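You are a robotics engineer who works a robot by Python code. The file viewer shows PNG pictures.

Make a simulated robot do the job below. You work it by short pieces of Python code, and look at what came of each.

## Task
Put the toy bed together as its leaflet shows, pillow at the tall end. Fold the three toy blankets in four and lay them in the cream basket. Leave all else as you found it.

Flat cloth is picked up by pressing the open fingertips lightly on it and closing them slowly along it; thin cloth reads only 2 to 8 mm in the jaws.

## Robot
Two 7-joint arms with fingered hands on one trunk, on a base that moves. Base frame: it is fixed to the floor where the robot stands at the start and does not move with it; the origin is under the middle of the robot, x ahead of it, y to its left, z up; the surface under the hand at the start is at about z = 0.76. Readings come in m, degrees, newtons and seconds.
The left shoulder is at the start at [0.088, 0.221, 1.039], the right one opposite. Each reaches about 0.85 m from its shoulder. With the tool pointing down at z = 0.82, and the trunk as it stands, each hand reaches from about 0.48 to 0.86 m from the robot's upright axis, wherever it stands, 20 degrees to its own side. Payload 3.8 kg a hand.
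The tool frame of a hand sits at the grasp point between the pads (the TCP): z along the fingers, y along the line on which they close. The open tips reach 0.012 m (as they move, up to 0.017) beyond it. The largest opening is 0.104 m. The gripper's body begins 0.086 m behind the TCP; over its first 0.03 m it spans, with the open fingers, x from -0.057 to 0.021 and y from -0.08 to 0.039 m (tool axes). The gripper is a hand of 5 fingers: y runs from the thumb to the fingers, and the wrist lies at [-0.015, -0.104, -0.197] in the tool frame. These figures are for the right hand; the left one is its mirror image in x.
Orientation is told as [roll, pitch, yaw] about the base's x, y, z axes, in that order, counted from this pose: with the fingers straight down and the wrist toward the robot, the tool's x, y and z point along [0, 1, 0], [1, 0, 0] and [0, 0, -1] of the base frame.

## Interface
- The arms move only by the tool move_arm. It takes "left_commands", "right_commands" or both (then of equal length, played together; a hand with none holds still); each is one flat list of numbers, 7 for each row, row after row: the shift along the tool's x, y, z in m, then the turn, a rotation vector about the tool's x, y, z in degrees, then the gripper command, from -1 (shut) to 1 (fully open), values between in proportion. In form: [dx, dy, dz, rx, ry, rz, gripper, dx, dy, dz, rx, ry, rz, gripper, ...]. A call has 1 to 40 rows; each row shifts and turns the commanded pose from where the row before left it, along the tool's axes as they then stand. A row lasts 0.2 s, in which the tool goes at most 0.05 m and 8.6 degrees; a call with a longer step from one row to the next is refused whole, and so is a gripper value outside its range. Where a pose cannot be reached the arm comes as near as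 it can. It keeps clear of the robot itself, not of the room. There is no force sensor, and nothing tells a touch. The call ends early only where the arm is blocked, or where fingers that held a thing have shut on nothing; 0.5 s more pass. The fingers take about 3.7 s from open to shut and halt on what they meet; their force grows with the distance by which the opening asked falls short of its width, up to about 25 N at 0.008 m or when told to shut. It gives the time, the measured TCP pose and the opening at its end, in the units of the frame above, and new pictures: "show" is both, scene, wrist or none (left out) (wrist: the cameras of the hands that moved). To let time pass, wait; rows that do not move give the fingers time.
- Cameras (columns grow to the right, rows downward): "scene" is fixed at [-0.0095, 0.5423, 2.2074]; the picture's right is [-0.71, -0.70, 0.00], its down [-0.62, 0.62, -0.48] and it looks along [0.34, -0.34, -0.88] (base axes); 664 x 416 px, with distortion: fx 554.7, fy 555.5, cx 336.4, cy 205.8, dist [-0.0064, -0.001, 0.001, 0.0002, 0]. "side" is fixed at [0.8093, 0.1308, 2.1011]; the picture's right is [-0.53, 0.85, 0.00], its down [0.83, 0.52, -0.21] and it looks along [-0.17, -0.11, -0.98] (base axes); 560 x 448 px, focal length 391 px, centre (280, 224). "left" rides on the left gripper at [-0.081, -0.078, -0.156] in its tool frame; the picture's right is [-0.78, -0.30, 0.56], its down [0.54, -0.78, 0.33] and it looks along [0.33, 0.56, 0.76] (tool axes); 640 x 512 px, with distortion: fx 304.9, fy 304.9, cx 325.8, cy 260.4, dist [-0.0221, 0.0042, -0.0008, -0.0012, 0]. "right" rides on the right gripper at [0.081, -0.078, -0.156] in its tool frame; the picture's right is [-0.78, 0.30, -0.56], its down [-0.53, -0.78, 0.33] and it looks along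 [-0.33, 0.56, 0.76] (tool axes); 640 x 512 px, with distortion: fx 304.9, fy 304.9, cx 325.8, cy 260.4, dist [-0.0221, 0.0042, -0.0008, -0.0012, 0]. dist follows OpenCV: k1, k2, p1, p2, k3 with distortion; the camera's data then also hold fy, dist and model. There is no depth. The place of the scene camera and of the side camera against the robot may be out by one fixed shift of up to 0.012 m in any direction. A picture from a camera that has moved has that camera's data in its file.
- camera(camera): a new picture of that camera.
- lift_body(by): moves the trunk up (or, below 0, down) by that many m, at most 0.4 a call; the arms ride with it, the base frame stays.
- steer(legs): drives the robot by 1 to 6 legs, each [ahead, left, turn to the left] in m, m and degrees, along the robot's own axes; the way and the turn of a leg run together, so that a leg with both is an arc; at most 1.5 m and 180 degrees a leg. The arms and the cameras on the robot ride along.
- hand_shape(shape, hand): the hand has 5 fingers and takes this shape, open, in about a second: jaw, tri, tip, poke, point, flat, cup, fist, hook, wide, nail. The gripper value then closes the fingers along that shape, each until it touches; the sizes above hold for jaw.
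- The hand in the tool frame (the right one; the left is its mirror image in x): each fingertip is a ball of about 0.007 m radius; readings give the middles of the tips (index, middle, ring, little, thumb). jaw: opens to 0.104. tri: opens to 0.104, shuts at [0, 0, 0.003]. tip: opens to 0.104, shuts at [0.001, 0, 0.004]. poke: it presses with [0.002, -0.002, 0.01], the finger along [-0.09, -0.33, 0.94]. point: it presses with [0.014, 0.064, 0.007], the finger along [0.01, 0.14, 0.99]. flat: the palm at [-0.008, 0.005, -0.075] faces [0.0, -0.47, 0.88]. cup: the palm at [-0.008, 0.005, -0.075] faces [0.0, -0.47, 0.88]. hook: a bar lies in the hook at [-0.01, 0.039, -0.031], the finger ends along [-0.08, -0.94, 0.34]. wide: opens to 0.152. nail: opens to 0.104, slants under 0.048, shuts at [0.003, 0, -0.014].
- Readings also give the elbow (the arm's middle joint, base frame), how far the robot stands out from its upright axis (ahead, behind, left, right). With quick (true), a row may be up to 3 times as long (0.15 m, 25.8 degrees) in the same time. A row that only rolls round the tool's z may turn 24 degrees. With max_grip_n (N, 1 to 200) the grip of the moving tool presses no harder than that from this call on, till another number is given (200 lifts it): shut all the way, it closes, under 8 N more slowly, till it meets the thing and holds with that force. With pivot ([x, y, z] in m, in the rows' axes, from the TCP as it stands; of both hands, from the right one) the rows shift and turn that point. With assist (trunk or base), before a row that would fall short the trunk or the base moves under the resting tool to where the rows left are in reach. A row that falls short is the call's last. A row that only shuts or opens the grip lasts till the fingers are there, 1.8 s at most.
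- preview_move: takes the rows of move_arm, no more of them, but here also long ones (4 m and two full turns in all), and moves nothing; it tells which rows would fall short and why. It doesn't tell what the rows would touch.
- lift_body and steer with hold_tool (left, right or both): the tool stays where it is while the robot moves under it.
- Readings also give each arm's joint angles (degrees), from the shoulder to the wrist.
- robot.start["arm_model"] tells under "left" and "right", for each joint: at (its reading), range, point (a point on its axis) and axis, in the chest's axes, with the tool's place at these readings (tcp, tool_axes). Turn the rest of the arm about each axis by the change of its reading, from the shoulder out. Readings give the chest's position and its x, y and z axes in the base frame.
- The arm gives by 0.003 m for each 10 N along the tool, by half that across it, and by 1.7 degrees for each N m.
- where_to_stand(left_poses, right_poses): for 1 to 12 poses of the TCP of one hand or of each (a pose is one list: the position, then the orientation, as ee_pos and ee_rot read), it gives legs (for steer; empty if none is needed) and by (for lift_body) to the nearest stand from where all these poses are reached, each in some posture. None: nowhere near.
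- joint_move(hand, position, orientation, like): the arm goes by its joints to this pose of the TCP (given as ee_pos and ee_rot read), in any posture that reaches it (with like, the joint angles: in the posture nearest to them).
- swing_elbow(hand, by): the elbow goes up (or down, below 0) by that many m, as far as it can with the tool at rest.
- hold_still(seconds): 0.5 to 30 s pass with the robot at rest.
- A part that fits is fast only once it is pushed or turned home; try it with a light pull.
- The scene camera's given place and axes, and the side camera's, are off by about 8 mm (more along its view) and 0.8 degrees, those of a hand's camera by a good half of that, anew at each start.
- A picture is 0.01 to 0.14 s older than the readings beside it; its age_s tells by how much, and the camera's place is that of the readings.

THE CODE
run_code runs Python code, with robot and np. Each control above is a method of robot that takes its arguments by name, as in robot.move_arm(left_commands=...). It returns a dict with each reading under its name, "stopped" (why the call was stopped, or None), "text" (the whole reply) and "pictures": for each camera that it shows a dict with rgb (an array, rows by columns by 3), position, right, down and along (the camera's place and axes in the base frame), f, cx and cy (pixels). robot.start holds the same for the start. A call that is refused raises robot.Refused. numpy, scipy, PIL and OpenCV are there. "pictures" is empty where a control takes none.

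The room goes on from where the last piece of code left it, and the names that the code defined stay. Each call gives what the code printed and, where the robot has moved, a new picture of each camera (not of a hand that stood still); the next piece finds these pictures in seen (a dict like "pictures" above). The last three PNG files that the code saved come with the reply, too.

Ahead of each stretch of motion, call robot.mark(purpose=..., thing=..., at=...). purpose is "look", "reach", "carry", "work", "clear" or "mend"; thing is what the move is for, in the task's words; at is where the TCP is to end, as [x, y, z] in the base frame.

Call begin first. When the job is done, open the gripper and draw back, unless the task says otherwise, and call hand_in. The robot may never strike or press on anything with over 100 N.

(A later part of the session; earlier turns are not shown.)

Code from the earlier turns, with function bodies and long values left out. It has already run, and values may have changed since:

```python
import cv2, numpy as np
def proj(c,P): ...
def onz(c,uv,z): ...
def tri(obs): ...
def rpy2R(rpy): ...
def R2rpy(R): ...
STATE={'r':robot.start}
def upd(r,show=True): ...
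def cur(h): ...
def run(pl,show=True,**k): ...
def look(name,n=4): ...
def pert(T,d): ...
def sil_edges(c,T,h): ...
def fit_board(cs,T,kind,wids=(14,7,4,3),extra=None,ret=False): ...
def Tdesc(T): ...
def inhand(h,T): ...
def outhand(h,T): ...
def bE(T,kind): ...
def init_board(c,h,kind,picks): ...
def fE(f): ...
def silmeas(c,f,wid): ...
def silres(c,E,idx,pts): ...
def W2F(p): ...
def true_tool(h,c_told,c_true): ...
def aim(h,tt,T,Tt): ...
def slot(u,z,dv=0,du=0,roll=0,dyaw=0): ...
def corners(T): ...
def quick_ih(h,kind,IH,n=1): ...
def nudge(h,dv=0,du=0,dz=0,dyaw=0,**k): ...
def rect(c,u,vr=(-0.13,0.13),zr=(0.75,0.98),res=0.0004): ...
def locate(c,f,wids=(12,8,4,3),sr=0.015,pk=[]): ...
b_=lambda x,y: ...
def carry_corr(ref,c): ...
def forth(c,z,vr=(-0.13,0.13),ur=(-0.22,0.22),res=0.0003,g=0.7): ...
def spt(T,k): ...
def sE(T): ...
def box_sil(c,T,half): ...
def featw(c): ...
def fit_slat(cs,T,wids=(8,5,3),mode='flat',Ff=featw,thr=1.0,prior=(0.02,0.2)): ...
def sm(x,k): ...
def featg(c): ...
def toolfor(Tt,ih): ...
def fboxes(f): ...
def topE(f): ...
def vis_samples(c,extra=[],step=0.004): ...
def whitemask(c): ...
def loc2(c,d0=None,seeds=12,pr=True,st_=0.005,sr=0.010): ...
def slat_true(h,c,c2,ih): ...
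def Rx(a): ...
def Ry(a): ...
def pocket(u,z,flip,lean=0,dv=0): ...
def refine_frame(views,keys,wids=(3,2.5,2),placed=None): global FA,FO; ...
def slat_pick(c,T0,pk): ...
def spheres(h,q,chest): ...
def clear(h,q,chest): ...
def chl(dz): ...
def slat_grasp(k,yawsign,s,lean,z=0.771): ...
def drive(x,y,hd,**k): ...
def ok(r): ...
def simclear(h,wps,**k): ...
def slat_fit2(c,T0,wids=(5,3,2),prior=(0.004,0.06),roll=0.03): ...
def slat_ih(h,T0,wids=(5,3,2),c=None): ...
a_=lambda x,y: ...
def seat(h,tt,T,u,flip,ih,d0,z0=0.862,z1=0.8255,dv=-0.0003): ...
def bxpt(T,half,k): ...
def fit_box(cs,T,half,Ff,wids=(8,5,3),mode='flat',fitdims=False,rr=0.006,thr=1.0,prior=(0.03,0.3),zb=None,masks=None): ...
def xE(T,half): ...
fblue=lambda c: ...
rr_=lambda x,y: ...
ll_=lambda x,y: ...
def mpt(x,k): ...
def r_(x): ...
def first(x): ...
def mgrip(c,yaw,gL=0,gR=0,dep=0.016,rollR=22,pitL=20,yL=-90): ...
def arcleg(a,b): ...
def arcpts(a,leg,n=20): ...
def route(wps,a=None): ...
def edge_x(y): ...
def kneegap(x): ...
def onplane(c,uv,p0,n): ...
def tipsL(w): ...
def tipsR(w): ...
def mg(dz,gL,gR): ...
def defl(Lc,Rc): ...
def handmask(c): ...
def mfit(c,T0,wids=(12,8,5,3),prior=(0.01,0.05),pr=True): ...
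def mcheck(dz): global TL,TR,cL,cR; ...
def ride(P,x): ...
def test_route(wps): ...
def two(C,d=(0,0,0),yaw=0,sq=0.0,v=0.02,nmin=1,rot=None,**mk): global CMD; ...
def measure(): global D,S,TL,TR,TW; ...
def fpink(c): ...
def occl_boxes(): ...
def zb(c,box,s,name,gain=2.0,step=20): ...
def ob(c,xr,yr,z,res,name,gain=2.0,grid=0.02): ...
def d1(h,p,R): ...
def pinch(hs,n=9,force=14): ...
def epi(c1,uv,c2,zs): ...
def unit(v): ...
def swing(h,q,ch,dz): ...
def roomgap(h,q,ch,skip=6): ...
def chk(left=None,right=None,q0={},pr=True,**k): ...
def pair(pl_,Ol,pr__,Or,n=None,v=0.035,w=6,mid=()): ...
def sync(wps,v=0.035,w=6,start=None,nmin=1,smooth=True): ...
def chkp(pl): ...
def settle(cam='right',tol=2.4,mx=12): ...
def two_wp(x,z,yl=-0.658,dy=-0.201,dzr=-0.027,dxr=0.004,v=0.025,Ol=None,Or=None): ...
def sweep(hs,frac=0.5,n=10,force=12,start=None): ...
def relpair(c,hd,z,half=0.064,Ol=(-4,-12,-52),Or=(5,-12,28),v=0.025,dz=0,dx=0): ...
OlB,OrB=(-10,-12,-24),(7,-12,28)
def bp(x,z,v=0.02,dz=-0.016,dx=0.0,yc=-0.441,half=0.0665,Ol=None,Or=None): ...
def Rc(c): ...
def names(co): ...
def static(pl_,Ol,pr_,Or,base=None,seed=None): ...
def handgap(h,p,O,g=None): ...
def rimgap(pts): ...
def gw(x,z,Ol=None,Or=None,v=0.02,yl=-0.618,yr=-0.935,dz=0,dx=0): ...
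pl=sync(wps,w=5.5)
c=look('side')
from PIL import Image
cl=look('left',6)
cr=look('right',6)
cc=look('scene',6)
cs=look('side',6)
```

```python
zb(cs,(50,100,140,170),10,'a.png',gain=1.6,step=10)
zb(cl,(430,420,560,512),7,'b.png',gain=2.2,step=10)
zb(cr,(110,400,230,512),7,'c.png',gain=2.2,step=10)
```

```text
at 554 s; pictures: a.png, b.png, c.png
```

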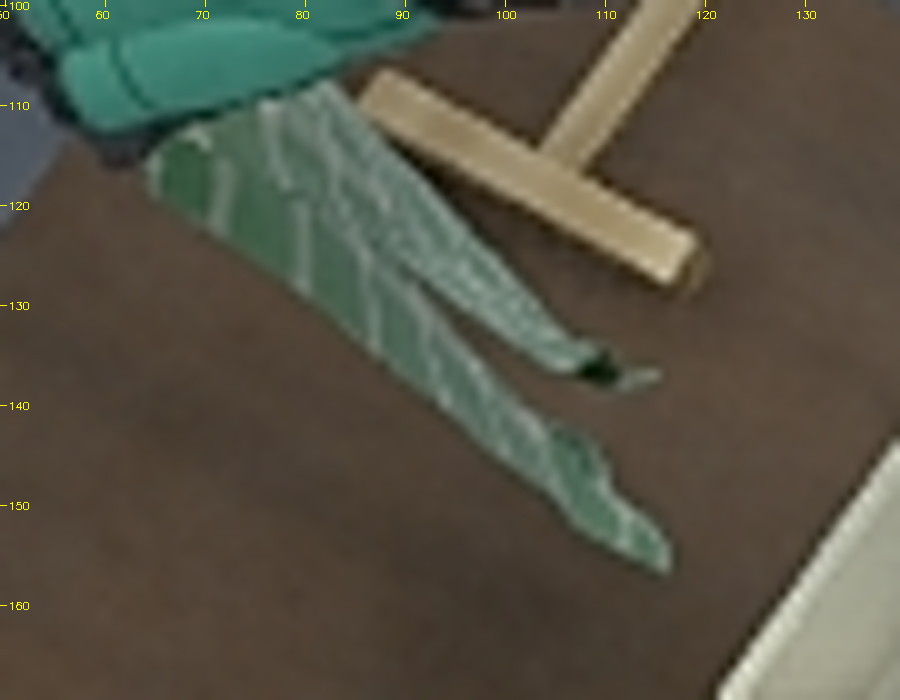

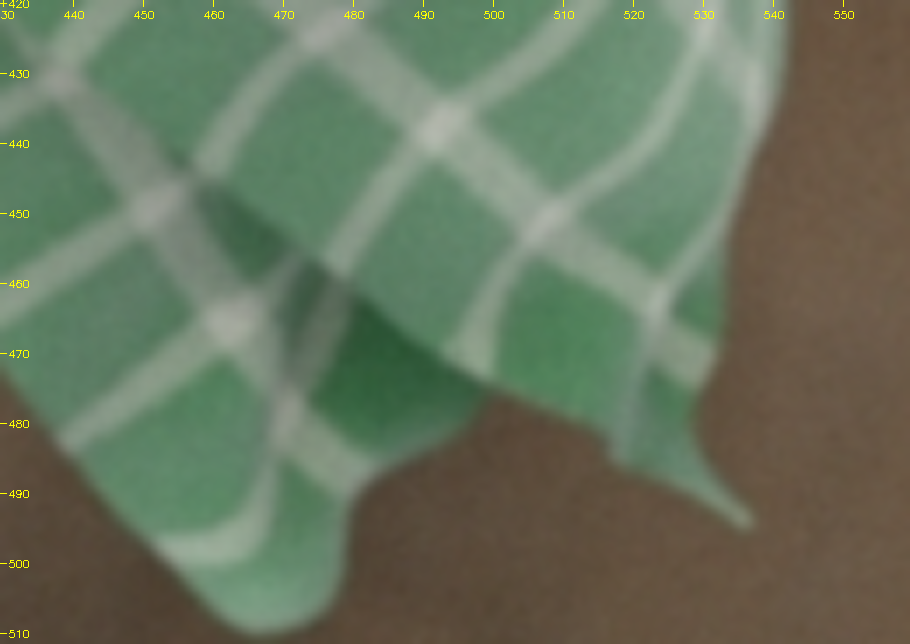

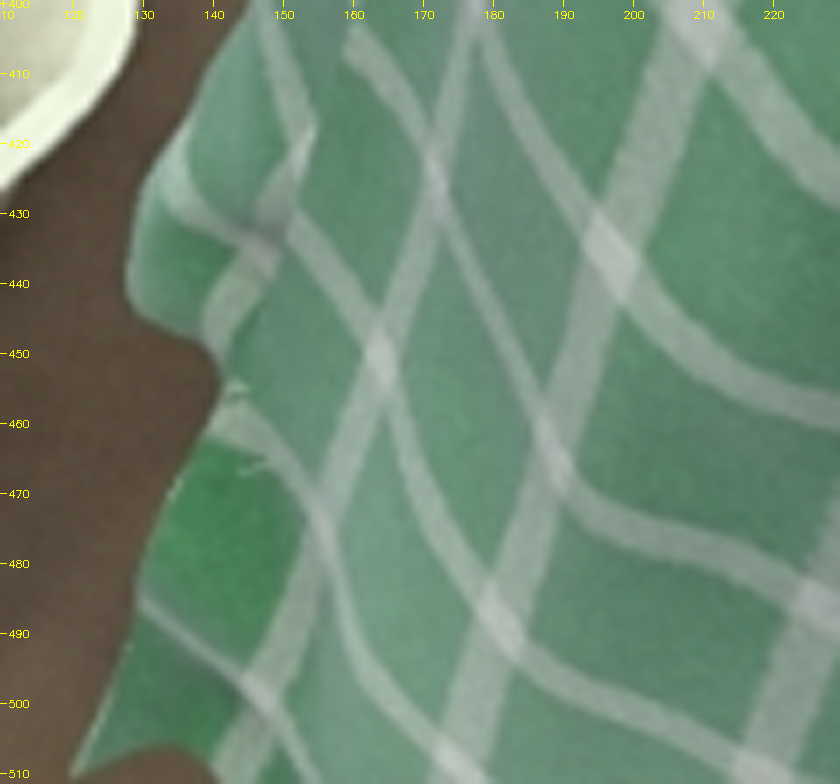

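```python
print('near tip',tri([(cl,(537,494.5)),(cr,(120,510)),(cs,(115.5,137)),(cc,(455.5,55))]))
print('far corner',tri([(cl,(468,509)),(cr,(128,441)),(cs,(116.5,156.5)),(cc,(433,55.5))]))
# stripe crossings on the near layer (left/right cams)
print('x1',tri([(cl,(523.5,463)),(cr,(146,499))]))
print('x2',tri([(cl,(507.5,451)),(cr,(156,474))]))
print('x3',tri([(cl,(492.5,438)),(cr,(164,450))]))
print('x top',tri([(cl,(427,301)),(cr,(239,321))]), tri([(cl,(455,257)),(cr,(285,357))]))
print('crease low', tri([(cs,(64.5,117)),(cc,(472,40))]))
legs,pts=route([(0.02,-0.445,2)]); print(legs)
b0=np.array(STATE['r']['robot x, y, heading'])
P=np.array([cur('left')[0],cur('right')[0]])
for x in pts[::max(1,len(pts)//6)].tolist()+[pts[-1].tolist()]: print(np.round(x,3),ride(P,x).round(3).tolist())
print(OlB,OrB)
```

```text
near tip (array([ 0.62697338, -0.65346215,  0.85254923]), [[-3.6, -3.0], [2.9, -4.8], [-0.1, -1.2], [0.3, 1.8]])
far corner (array([ 0.6827356 , -0.60656128,  0.84755245]), [[0.9, -1.7], [3.1, -3.9], [0.5, -0.4], [0.2, 0.9]])
x1 (array([ 0.63568743, -0.67023575,  0.87540105]), [[0.7, 0.5], [0.7, -0.6]])
x2 (array([ 0.64340189, -0.66420569,  0.9117335 ]), [[0.0, -0.1], [-0.0, 0.0]])
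x3 (array([ 0.64763608, -0.65814195,  0.95019094]), [[-0.2, -0.2], [-0.2, 0.1]])
x top (array([ 0.64211962, -0.66018083,  1.15215176]), [[-0.8, -0.7], [-0.8, 0.7]]) (array([ 0.63466992, -0.6981551 ,  1.15781969]), [[-0.6, -0.5], [-0.6, 0.6]])
crease low (array([ 0.66813907, -0.85205578,  0.79210854]), [[7.1, 7.6], [7.3, -6.8]])
[[-0.1674694034395932, 0.06442175883299048, 17.4]]
[  0.178  -0.528 -15.4  ] [[0.673, -0.615, 1.191], [0.647, -0.704, 1.19]]
[  0.156  -0.513 -12.79 ] [[0.655, -0.577, 1.191], [0.632, -0.667, 1.19]]
[  0.133  -0.498 -10.18 ] [[0.634, -0.54, 1.191], [0.616, -0.631, 1.19]]
[ 0.11  -0.485 -7.57 ] [[0.612, -0.503, 1.191], [0.598, -0.596, 1.19]]
[ 0.086 -0.472 -4.96 ] [[0.589, -0.468, 1.191], [0.579, -0.561, 1.19]]
[ 0.062 -0.461 -2.35 ] [[0.564, -0.434, 1.191], [0.558, -0.527, 1.19]]
[ 0.037 -0.451  0.26 ] [[0.537, -0.401, 1.191], [0.536, -0.494, 1.19]]
[ 0.02  -0.445  2.   ] [[0.518, -0.38, 1.191], [0.52, -0.473, 1.19]]
(-10, -12, -24) (7, -12, 28)
at 554 s; pictures: none, as the robot has not moved
```

```python
OlG=(-12,-16,-30); OrG=(10,-16,30)
def bg(x,z,v=0.02,pitch=-16,yc=-0.443,half=0.046,dz=0,dx=0,yaw=30,roll=(-12,10)):
    return bp(x,z,v,dz,dx,yc,half,(roll[0],pitch,-yaw),(roll[1],pitch,yaw))
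seed={h:STATE['r'][h+'_joint angles'] for h in('left','right')}
base=(0.02,-0.445,2)
for x,z,p in[(0.49,1.138,-26),(0.545,1.083,-24),(0.72,0.908,-20),(0.655,0.92,-14),(0.58,0.875,-12),(0.52,0.825,-12),(0.51,0.805,-12)]:
    w=bg(x,z,pitch=p); Q=static(*w[:4],base=base,seed=seed); seed=Q
    print('   ',x,z,round(rimgap(handgap('left',w[0],w[1])),3),round(rimgap(handgap('right',w[2],w[3])),3))
```

```text
gapL 0.336 gapR 0.226 between 0.048 (np.int64(-2), np.int64(-2)) [0. 0.] [137.  58. -81. 124.  89. -55.  51.] [121.  60. -62. 125.  87. -64.  46.]
    0.49 1.138 0.321 0.322
gapL 0.306 gapR 0.201 between 0.046 (np.int64(-2), np.int64(-2)) [0. 0.] [129.  55. -85. 119.  83. -50.  47.] [114.  59. -67. 121.  81. -58.  41.]
    0.545 1.083 0.272 0.272
gapL 0.140 gapR 0.138 between 0.044 (np.int64(-2), np.int64(-2)) [0. 0.] [109.  36. -94.  82.  85. -31.  23.] [ 98.  42. -78.  85.  80. -39.  16.]
    0.72 0.908 0.102 0.1
gapL 0.173 gapR 0.152 between 0.040 (np.int64(-2), np.int64(-2)) [0. 0.] [114.  42. -94.  96.  81. -40.  34.] [101.  48. -78.  99.  77. -48.  27.]
    0.655 0.92 0.123 0.123
gapL 0.132 gapR 0.133 between 0.039 (np.int64(-2), np.int64(-2)) [0. 0.] [111.  50. -97. 114.  67. -41.  49.] [ 97.  56. -81. 116.  67. -47.  40.]
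    0.58 0.875 0.086 0.084
gapL 0.082 gapR 0.083 between 0.039 (np.int64(-2), np.int64(-2)) [0. 0.] [105.  56. -99. 127.  50. -41.  62.] [ 91.  62. -84. 129.  52. -45.  51.]
    0.52 0.825 0.04 0.042
gapL 0.062 gapR 0.063 between 0.039 (np.int64(-2), np.int64(-2)) [0. 0.] [100.  56. -99. 128.  44. -41.  64.] [ 87.  63. -85. 130.  47. -44.  53.]
    0.51 0.805 0.021 0.023
at 554 s; pictures: none, as the robot has not moved
```

```python
robot.mark(purpose='carry',thing='green toy blanket',at=[0.519,-0.427,1.19])
r=robot.steer(legs=legs); upd(r)
cs=look('side',5); cl=look('left',5); cr=look('right',5); cc=look('scene',5)
zb(cs,(90,60,250,220),5,'a.png',gain=1.6,step=20)
zb(cl,(320,180,640,512),3,'b.png',gain=2.2)
zb(cc,(370,0,520,150),6,'c.png',gain=2.0,step=10)
```

```text
t 555.7 stopped: None base [0.0181, -0.4432, 1.8] chest [0.064, -0.4405, 1.0532]
  left [0.5157, -0.3789, 1.1921] [-10.3, -28.3, -27.4] w 0.0058 q [141.7, 54.6, -81.4, 113.5, 93.6, -56.5, 43.4] elb [0.2409, 0.0079, 1.1599]
  right [0.5172, -0.4719, 1.1907] [9.6, -28.3, 32.5] w 0.0072 q [124.9, 52.0, -62.1, 113.9, 86.9, -65.8, 42.3] elb [0.304, -0.868, 1.1222]
at 557 s; pictures: scene, right, left, side, a.png, b.png, c.png
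```

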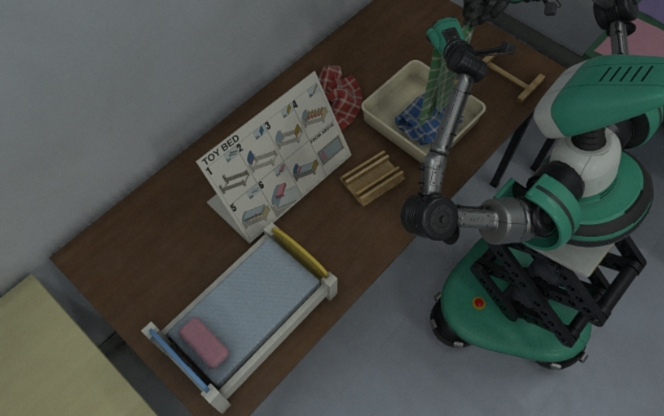

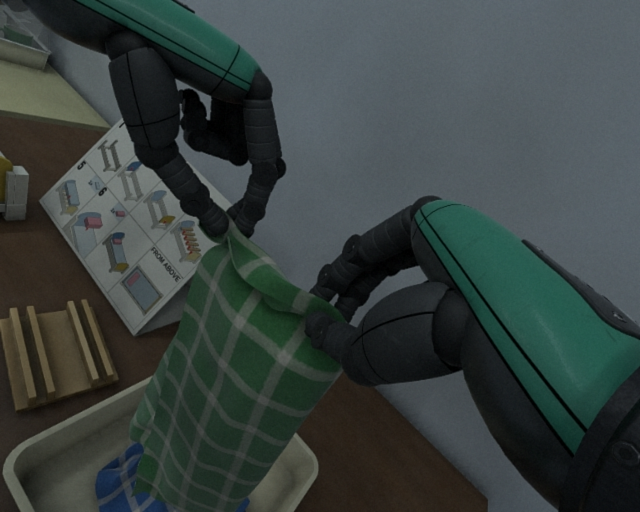

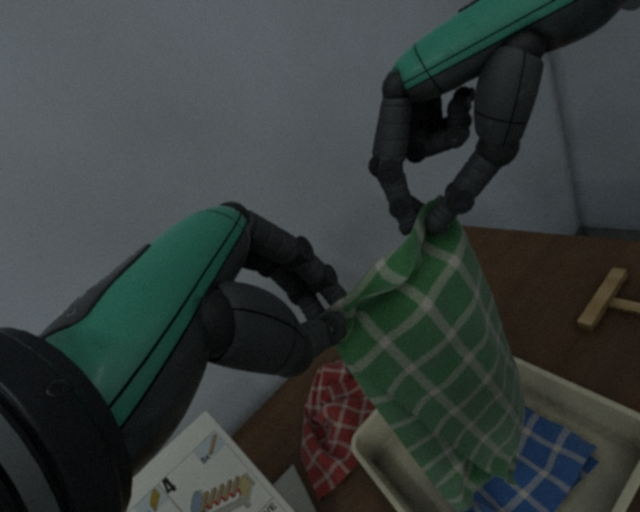

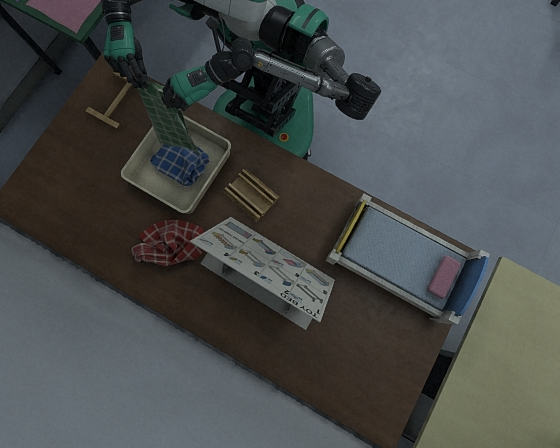

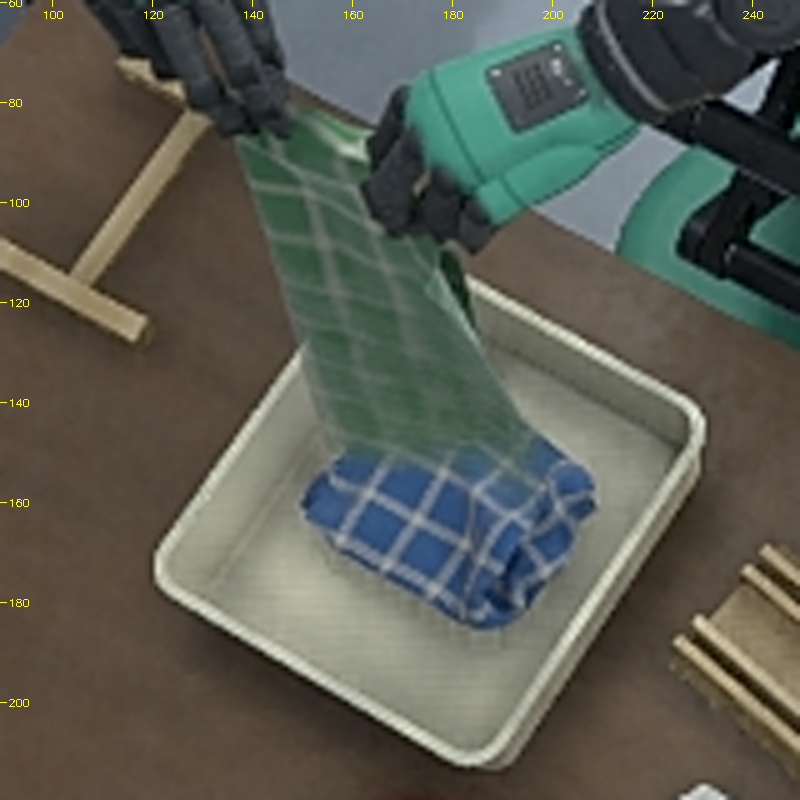

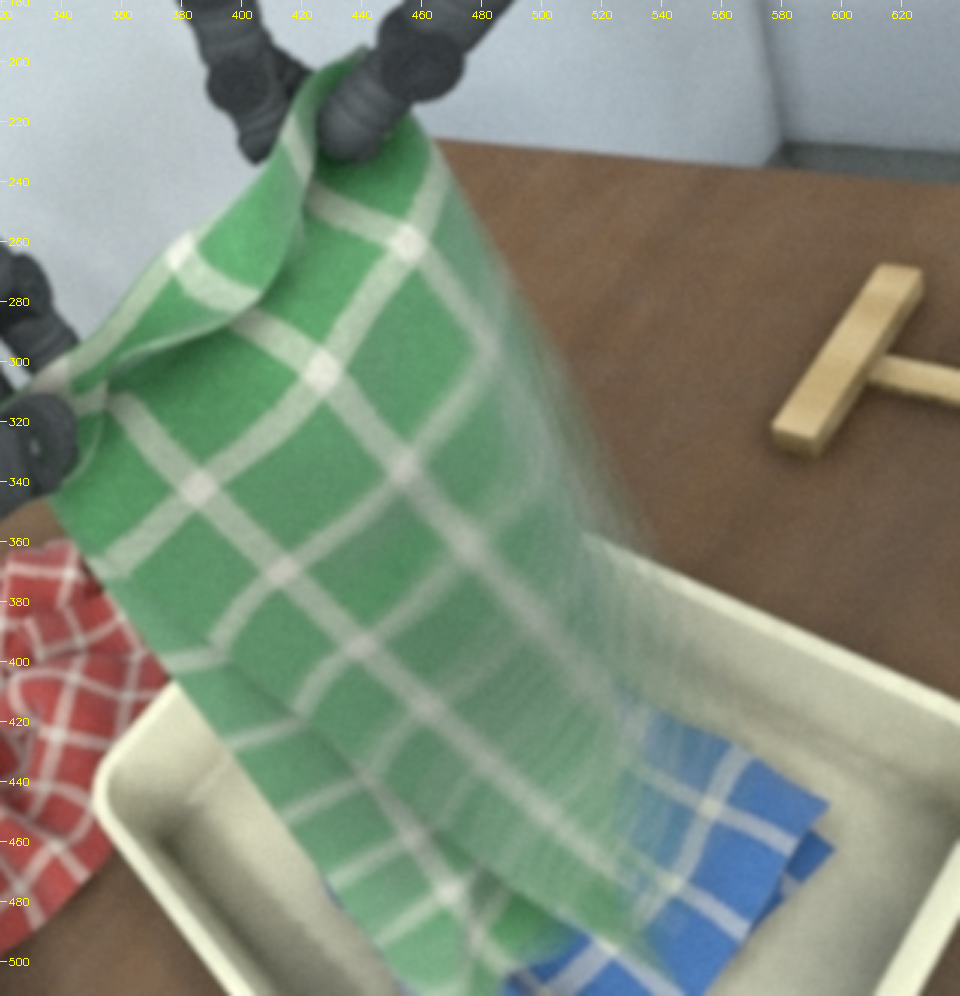

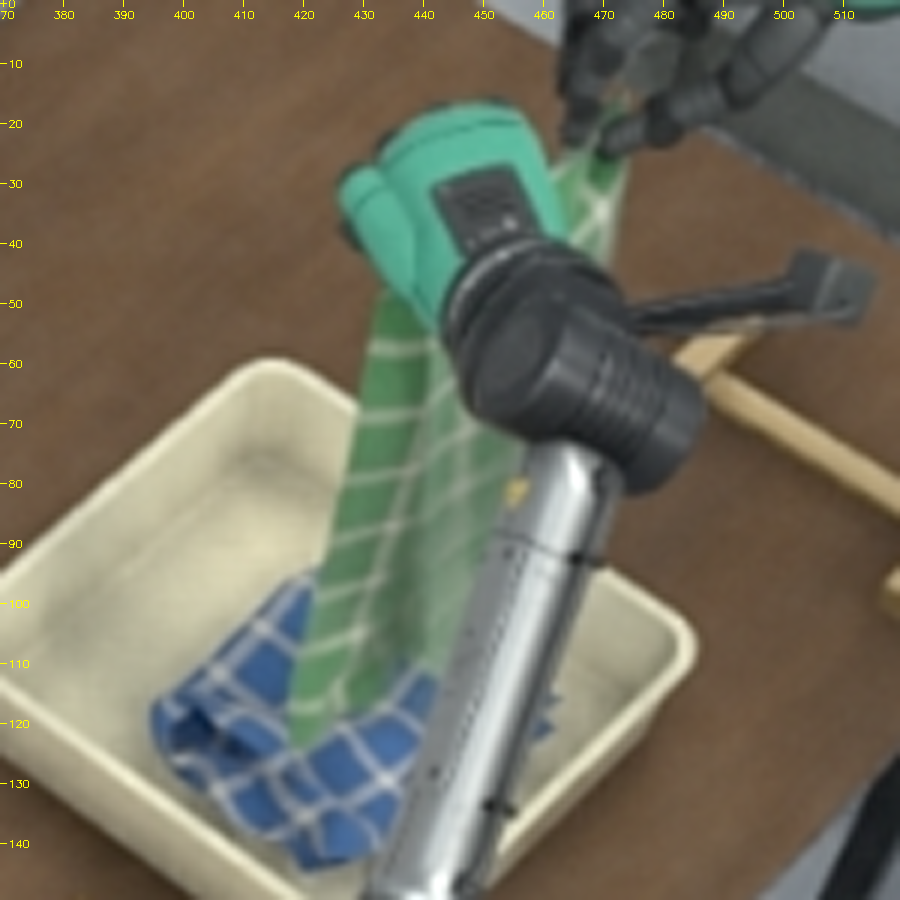

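```python
cs=look('side',5); cl=look('left',5); cr=look('right',5); cc=look('scene',5)
zb(cs,(120,80,240,200),7,'a.png',gain=1.6,step=10)
zb(cl,(320,180,640,512),3,'b.png',gain=2.2)
zb(cc,(390,40,490,150),8,'c.png',gain=2.0,step=10)
```

```text
at 559 s; pictures: a.png, b.png, c.png
```

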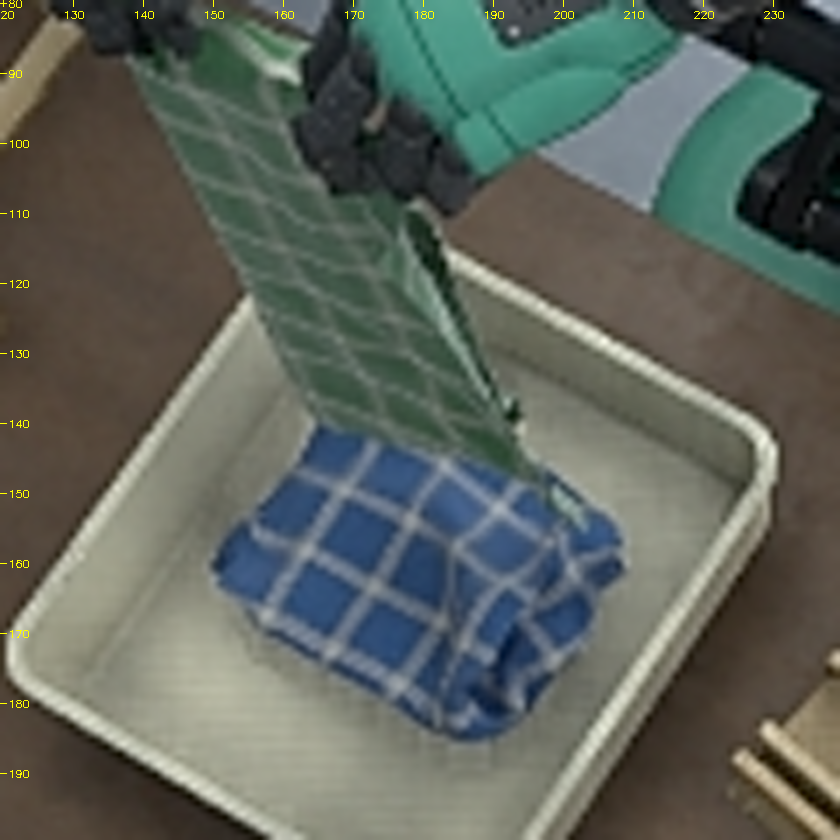

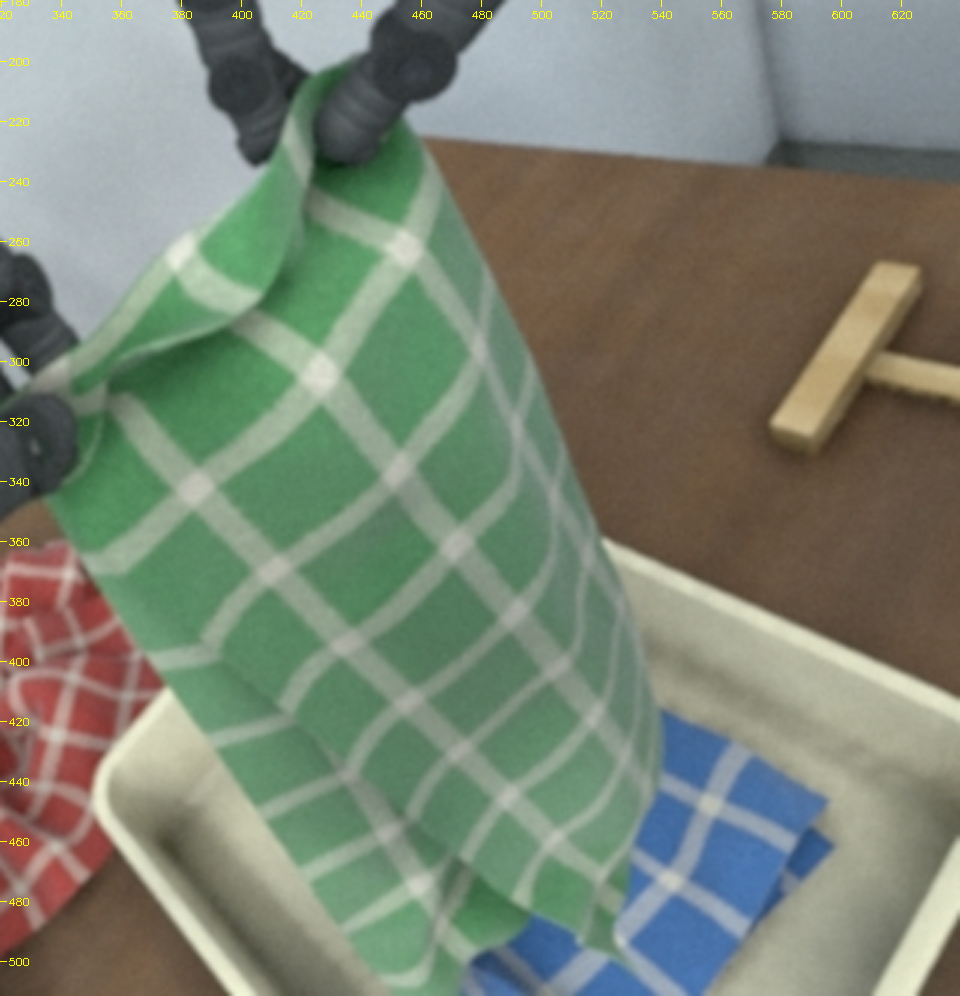

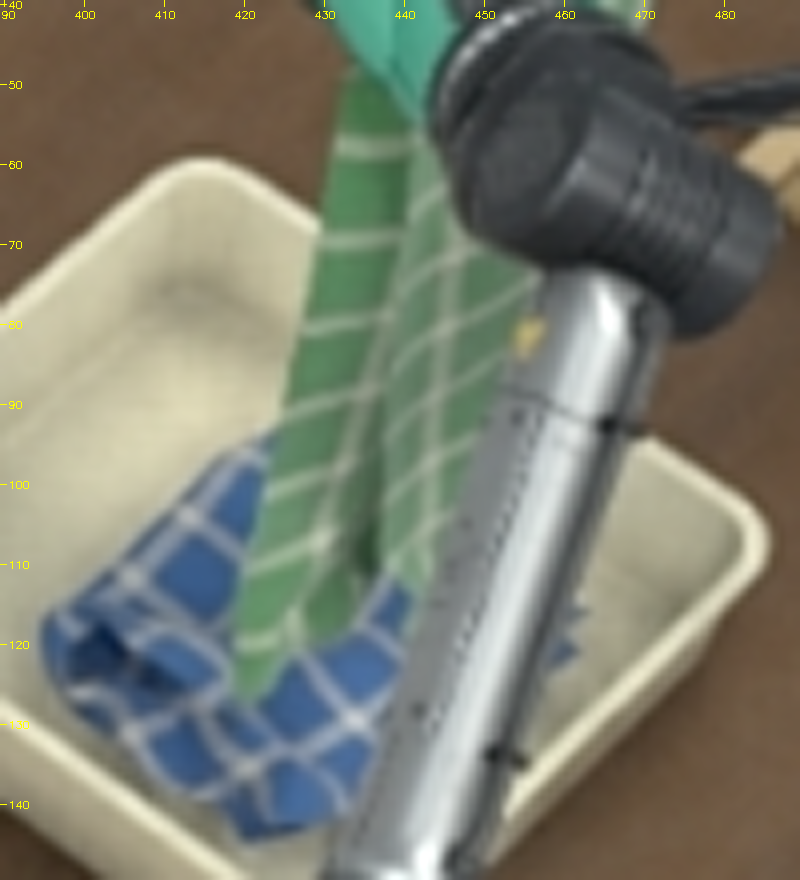

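```python
print(onz(cs,[(165,140),(203,155)],0.85))
pl=sync([bg(0.486,1.138,0.02,pitch=-27),bg(0.545,1.085,0.02,pitch=-24),bg(0.725,0.914,0.022,pitch=-18)])
chkp(pl)
robot.mark(purpose='work',thing='green toy blanket (second fold, in the basket)',at=[0.725,-0.443,0.914])
r=run(pl)
cs=look('side',5); cl=look('left',5); cr=look('right',5); cc=look('scene',5)
zb(cs,(90,100,240,240),6,'a.png',gain=1.6,step=10)
zb(cl,(280,150,640,512),2.6,'b.png',gain=2.2)
zb(cc,(350,40,500,170),6,'c.png',gain=2.0,step=10)
```

```text
[[ 0.54812218 -0.50183255  0.85      ]
 [ 0.52342407 -0.36058271  0.85      ]]
20 rows; gaps L,R,between, -err [ 0.138  0.133  0.042 -0.   ] {'left': ([101.0, 33.0, -80.0, 78.0, 81.0, -41.0, 18.0], [0.35, -0.07, 1.03]), 'right': ([96.0, 39.0, -73.0, 81.0, 80.0, -44.0, 13.0], [0.36, -0.81, 1.01])}
hand distance [0.092 0.093 0.092]
t 563.9 stopped: None base [0.0195, -0.4422, 2.2] chest [0.0659, -0.4415, 1.0528]
  left [0.725, -0.3996, 0.9123] [-12.1, -18.0, -28.2] w 0.0058 q [110.8, 33.2, -94.8, 78.2, 90.2, -33.0, 19.3] elb [0.3511, -0.0751, 1.0641]
  right [0.7277, -0.489, 0.9122] [10.1, -18.0, 32.1] w 0.004 q [99.2, 39.4, -77.4, 81.2, 82.5, -41.9, 13.2] elb [0.361, -0.815, 1.022]
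   ["left joints allow a turn about the tool's z of: [60.0, -120.0]", "right joints allow a turn about the tool's z of: [130.0, -60.0]"]
at 564 s; pictures: scene, right, left, side, a.png, b.png, c.png
```

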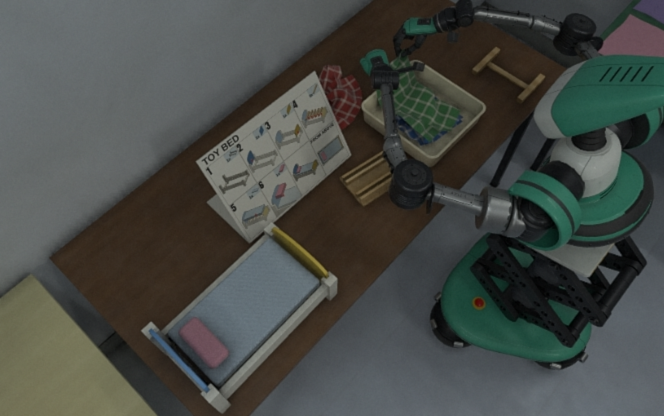

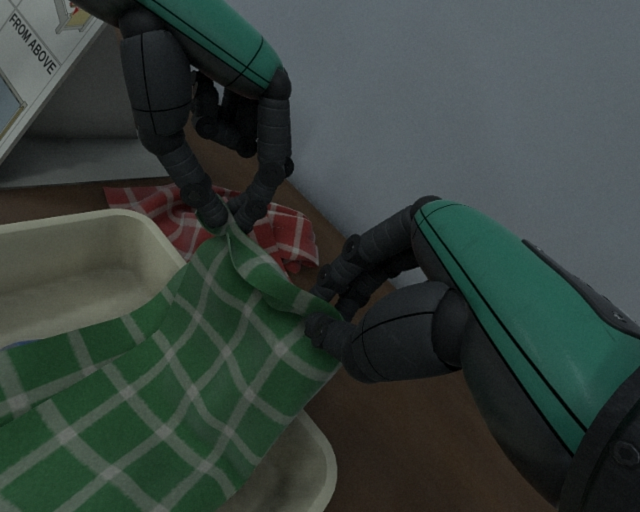

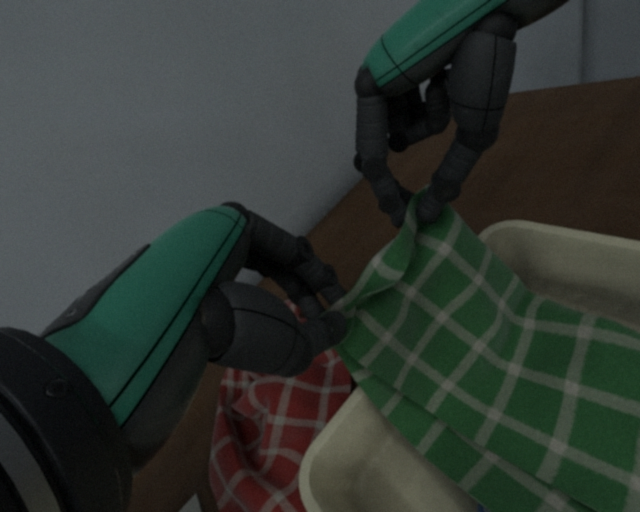

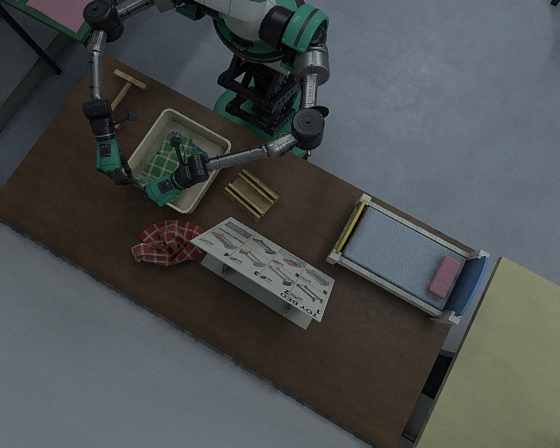

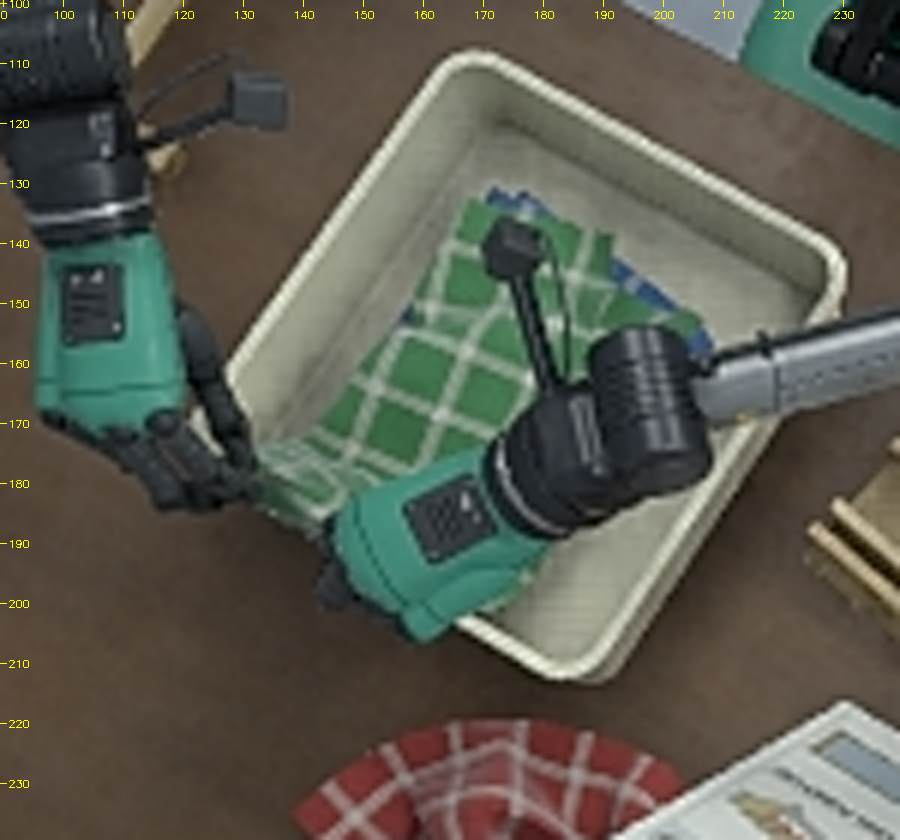

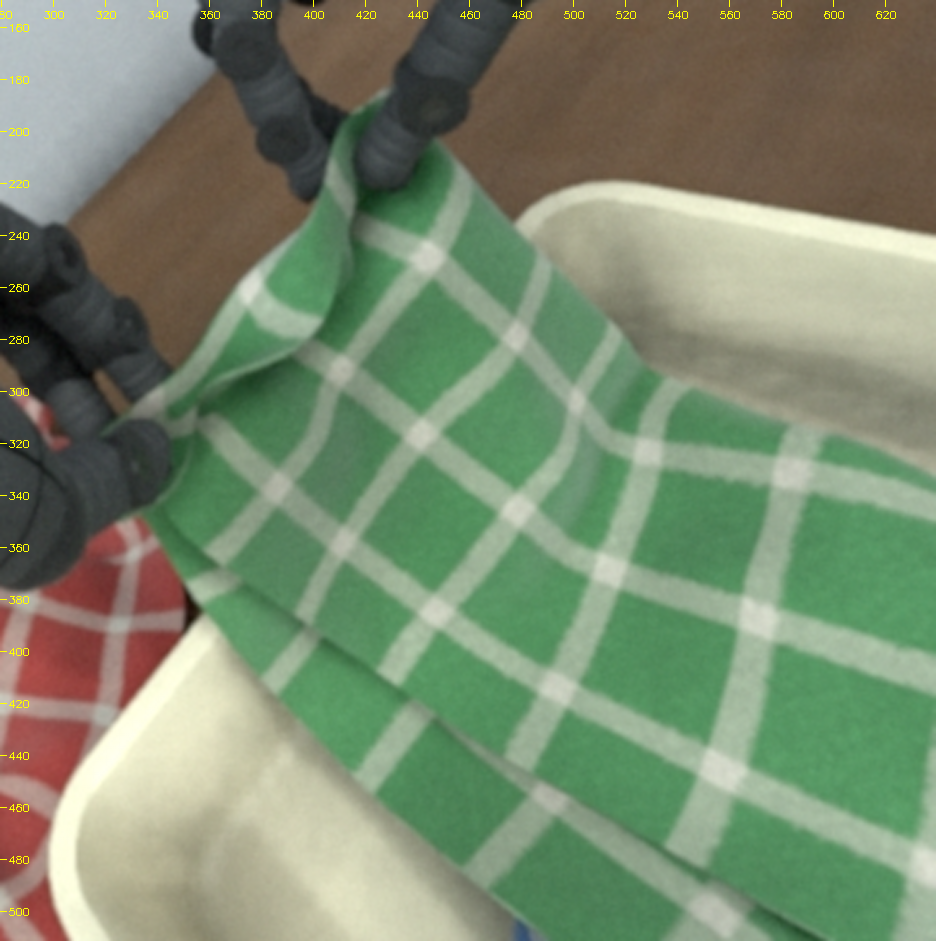

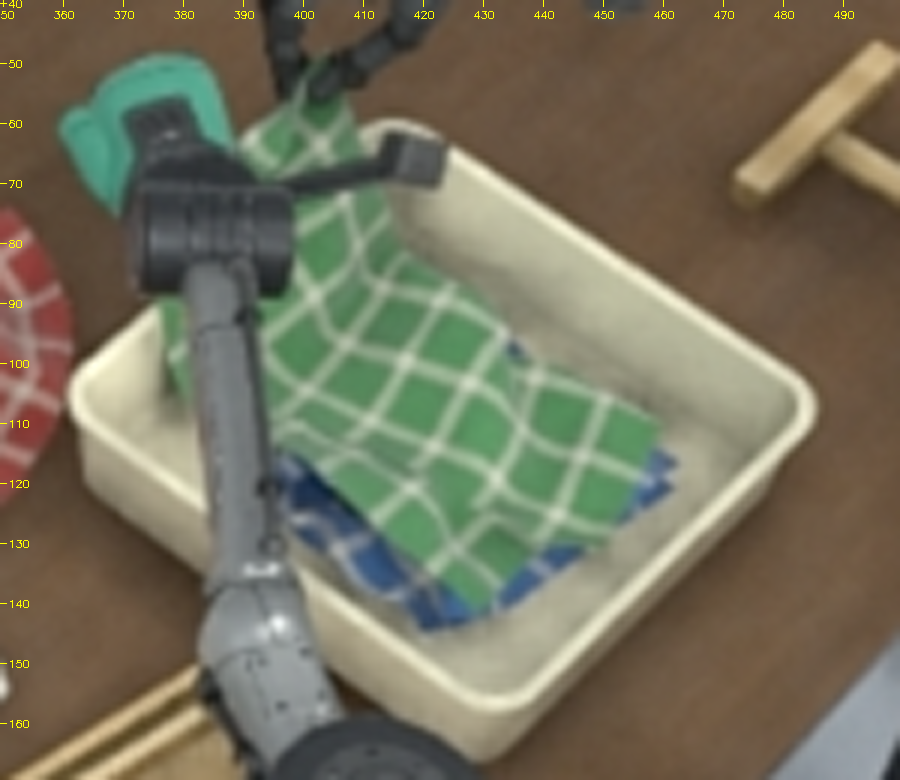

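```python
cc=look('scene',8); cs=look('side',8)
ob(cc,(0.42,0.76),(-0.60,-0.29),0.782,0.0004,'a.png',gain=2.0)
ob(cs,(0.42,0.76),(-0.60,-0.29),0.782,0.0004,'b.png',gain=1.7)
zb(cr,(0,180,360,512),2.6,'c.png',gain=2.2)
```

```text
at 564 s; pictures: a.png, b.png, c.png
```

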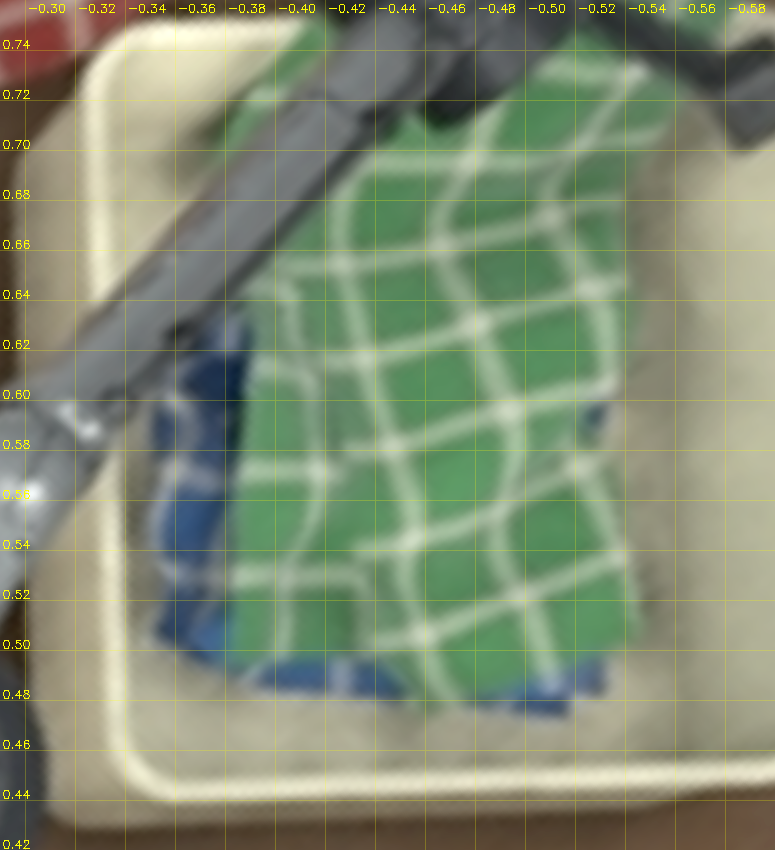

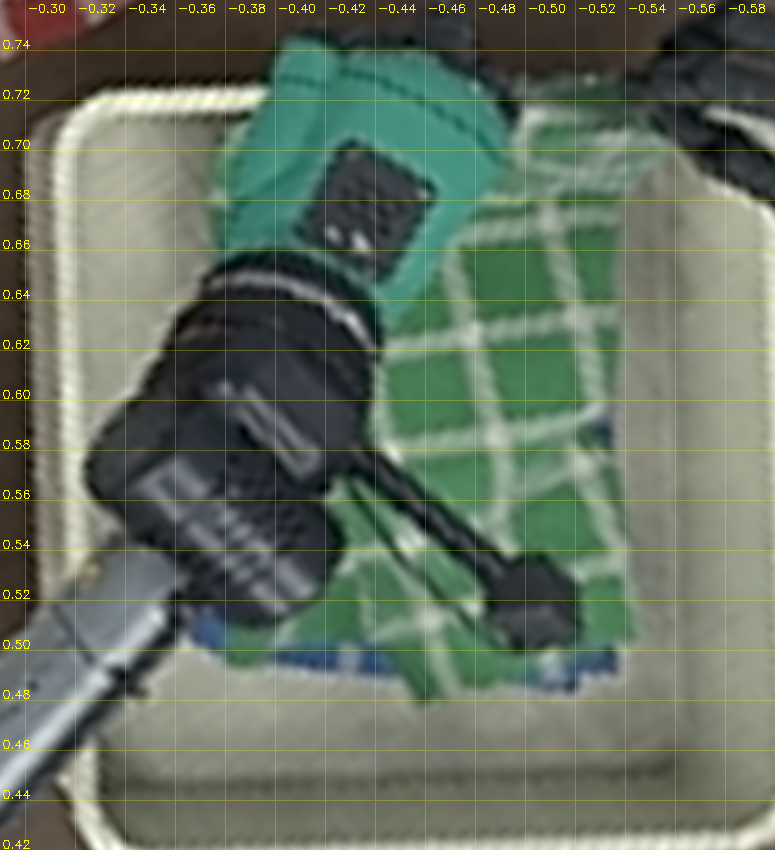

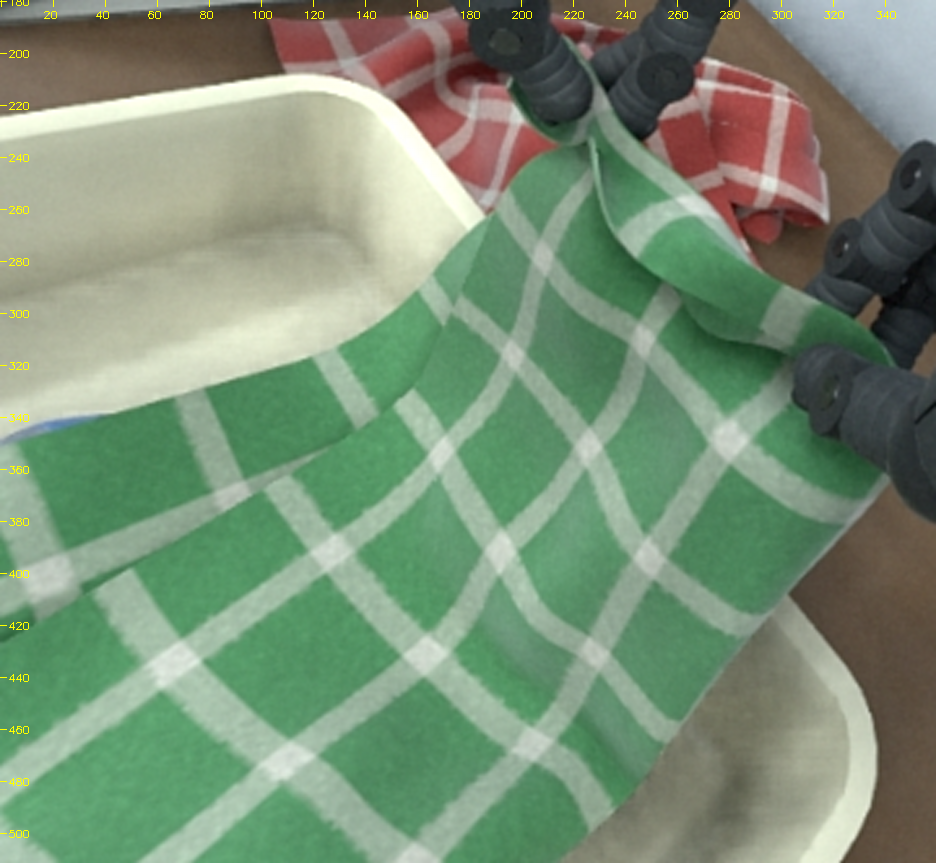

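```python
seed={h:STATE['r'][h+'_joint angles'] for h in('left','right')}
def ck(pl_,Ol,pr_,Or):
    global seed
    Q=static(pl_,Ol,pr_,Or,seed=seed)
    print('    rim',round(rimgap(handgap('left',np.array(pl_),Ol)),3),round(rimgap(handgap('right',np.array(pr_),Or)),3),'dist',round(np.linalg.norm(np.subtract(pl_,pr_)),3))
for Ol in[(-12,-14,-30),(-15,-14,-40),(-10,-18,-48),(-18,-8,-35)]:
  for pr_,Or in[((0.53,-0.53,0.85),(10,-14,30)),((0.525,-0.54,0.84),(8,-14,20))]:
    print(Ol,pr_,Or); ck((0.506,-0.468,0.793),list(Ol),pr_,list(Or))
print(rpy2R([-12,-14,-30]).round(2))
```

```text
(-12, -14, -30) (0.53, -0.53, 0.85) (10, -14, 30)
gapL 0.046 gapR 0.107 between 0.039 (np.int64(-2), np.int64(-2)) [0. 0.] [ 100.   43. -101.  123.   34.  -44.   75.] [ 92.  70. -82. 130.  58. -43.  45.]
    rim 0.011 0.044 dist 0.088
(-12, -14, -30) (0.525, -0.54, 0.84) (8, -14, 20)
gapL 0.046 gapR 0.097 between 0.037 (np.int64(-6), np.int64(-6)) [0. 0.] [ 100.   43. -101.  123.   34.  -44.   75.] [ 91.  70. -83. 135.  43. -51.  63.]
    rim 0.011 0.034 dist 0.088
(-15, -14, -40) (0.53, -0.53, 0.85) (10, -14, 30)
gapL 0.044 gapR 0.107 between 0.038 (np.int64(-2), np.int64(-2)) [0. 0.] [ 101.   45. -102.  119.   51.  -30.   55.] [ 92.  70. -82. 130.  58. -43.  45.]
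    rim 0.016 0.044 dist 0.088
(-15, -14, -40) (0.525, -0.54, 0.84) (8, -14, 20)
gapL 0.044 gapR 0.097 between 0.039 (np.int64(-2), np.int64(-2)) [0. 0.] [ 101.   45. -102.  119.   51.  -30.   55.] [ 91.  70. -83. 135.  43. -51.  63.]
    rim 0.016 0.034 dist 0.088
(-10, -18, -48) (0.53, -0.53, 0.85) (10, -14, 30)
gapL 0.040 gapR 0.107 between 0.037 (np.int64(-2), np.int64(-2)) [0. 0.] [  99.   46. -101.  119.   51.  -26.   45.] [ 92.  70. -82. 130.  58. -43.  45.]
    rim 0.013 0.044 dist 0.088
(-10, -18, -48) (0.525, -0.54, 0.84) (8, -14, 20)
gapL 0.040 gapR 0.097 between 0.037 (np.int64(-2), np.int64(-2)) [0. 0.] [  99.   46. -101.  119.   51.  -26.   45.] [ 91.  70. -83. 135.  43. -51.  63.]
    rim 0.013 0.034 dist 0.088
(-18, -8, -35) (0.53, -0.53, 0.85) (10, -14, 30)
gapL 0.051 gapR 0.107 between 0.037 (np.int64(-4), np.int64(-2)) [0. 0.] [ 105.   43. -103.  117.   57.  -34.   59.] [ 92.  70. -82. 130.  58. -43.  45.]
    rim 0.022 0.044 dist 0.088
(-18, -8, -35) (0.525, -0.54, 0.84) (8, -14, 20)
gapL 0.051 gapR 0.097 between 0.041 (np.int64(-2), np.int64(-2)) [0. 0.] [ 105.   43. -103.  117.   57.  -34.   59.] [ 91.  70. -83. 135.  43. -51.  63.]
    rim 0.022 0.034 dist 0.088
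[[ 0.53  0.84  0.1 ]
 [ 0.82 -0.49 -0.3 ]
 [-0.2   0.24 -0.95]]
at 564 s; pictures: none, as the robot has not moved
```

```python
pl=sync([((0.66,-0.408,0.928),(-13,-15,-30),(0.665,-0.498,0.93),(10,-15,32),0.02),
         ((0.565,-0.442,0.876),(-15,-14,-36),(0.578,-0.524,0.898),(9,-14,28),0.02)])
chkp(pl)
robot.mark(purpose='work',thing='green toy blanket (second fold, in the basket)',at=[0.565,-0.442,0.876])
r=run(pl)
cs=look('side',6); cl=look('left',6); cr=look('right',6); cc=look('scene',6)
zb(cr,(0,150,400,512),2.4,'a.png',gain=2.2)
zb(cl,(280,150,640,512),2.6,'b.png',gain=2.2)
zb(cc,(350,40,500,170),6,'c.png',gain=2.0,step=10)
```

```text
11 rows; gaps L,R,between, -err [ 0.127  0.141  0.034 -0.   ] {'left': ([103.0, 46.0, -89.0, 112.0, 72.0, -39.0, 39.0], [0.31, -0.02, 1.03]), 'right': ([96.0, 63.0, -76.0, 121.0, 65.0, -50.0, 41.0], [0.28, -0.9, 1.02])}
hand distance [0.0859 0.0902 0.0859]
t 566.7 stopped: None base [0.0194, -0.4422, 2.2] chest [0.0665, -0.4414, 1.0521]
  left [0.5653, -0.4418, 0.8774] [-15.1, -13.9, -35.9] w 0.0058 q [113.2, 45.5, -99.8, 111.8, 74.8, -33.2, 41.9] elb [0.3139, -0.0229, 1.067]
  right [0.5786, -0.5239, 0.8987] [9.0, -14.0, 28.1] w 0.0032 q [98.8, 62.8, -79.2, 121.0, 66.0, -48.7, 41.9] elb [0.2799, -0.9019, 1.028]
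   ["left joints allow a turn about the tool's z of: [10.0, -150.0]", "right joints allow a turn about the tool's z of: [140.0, -190.0]"]
at 567 s; pictures: scene, right, left, side, a.png, b.png, c.png
```

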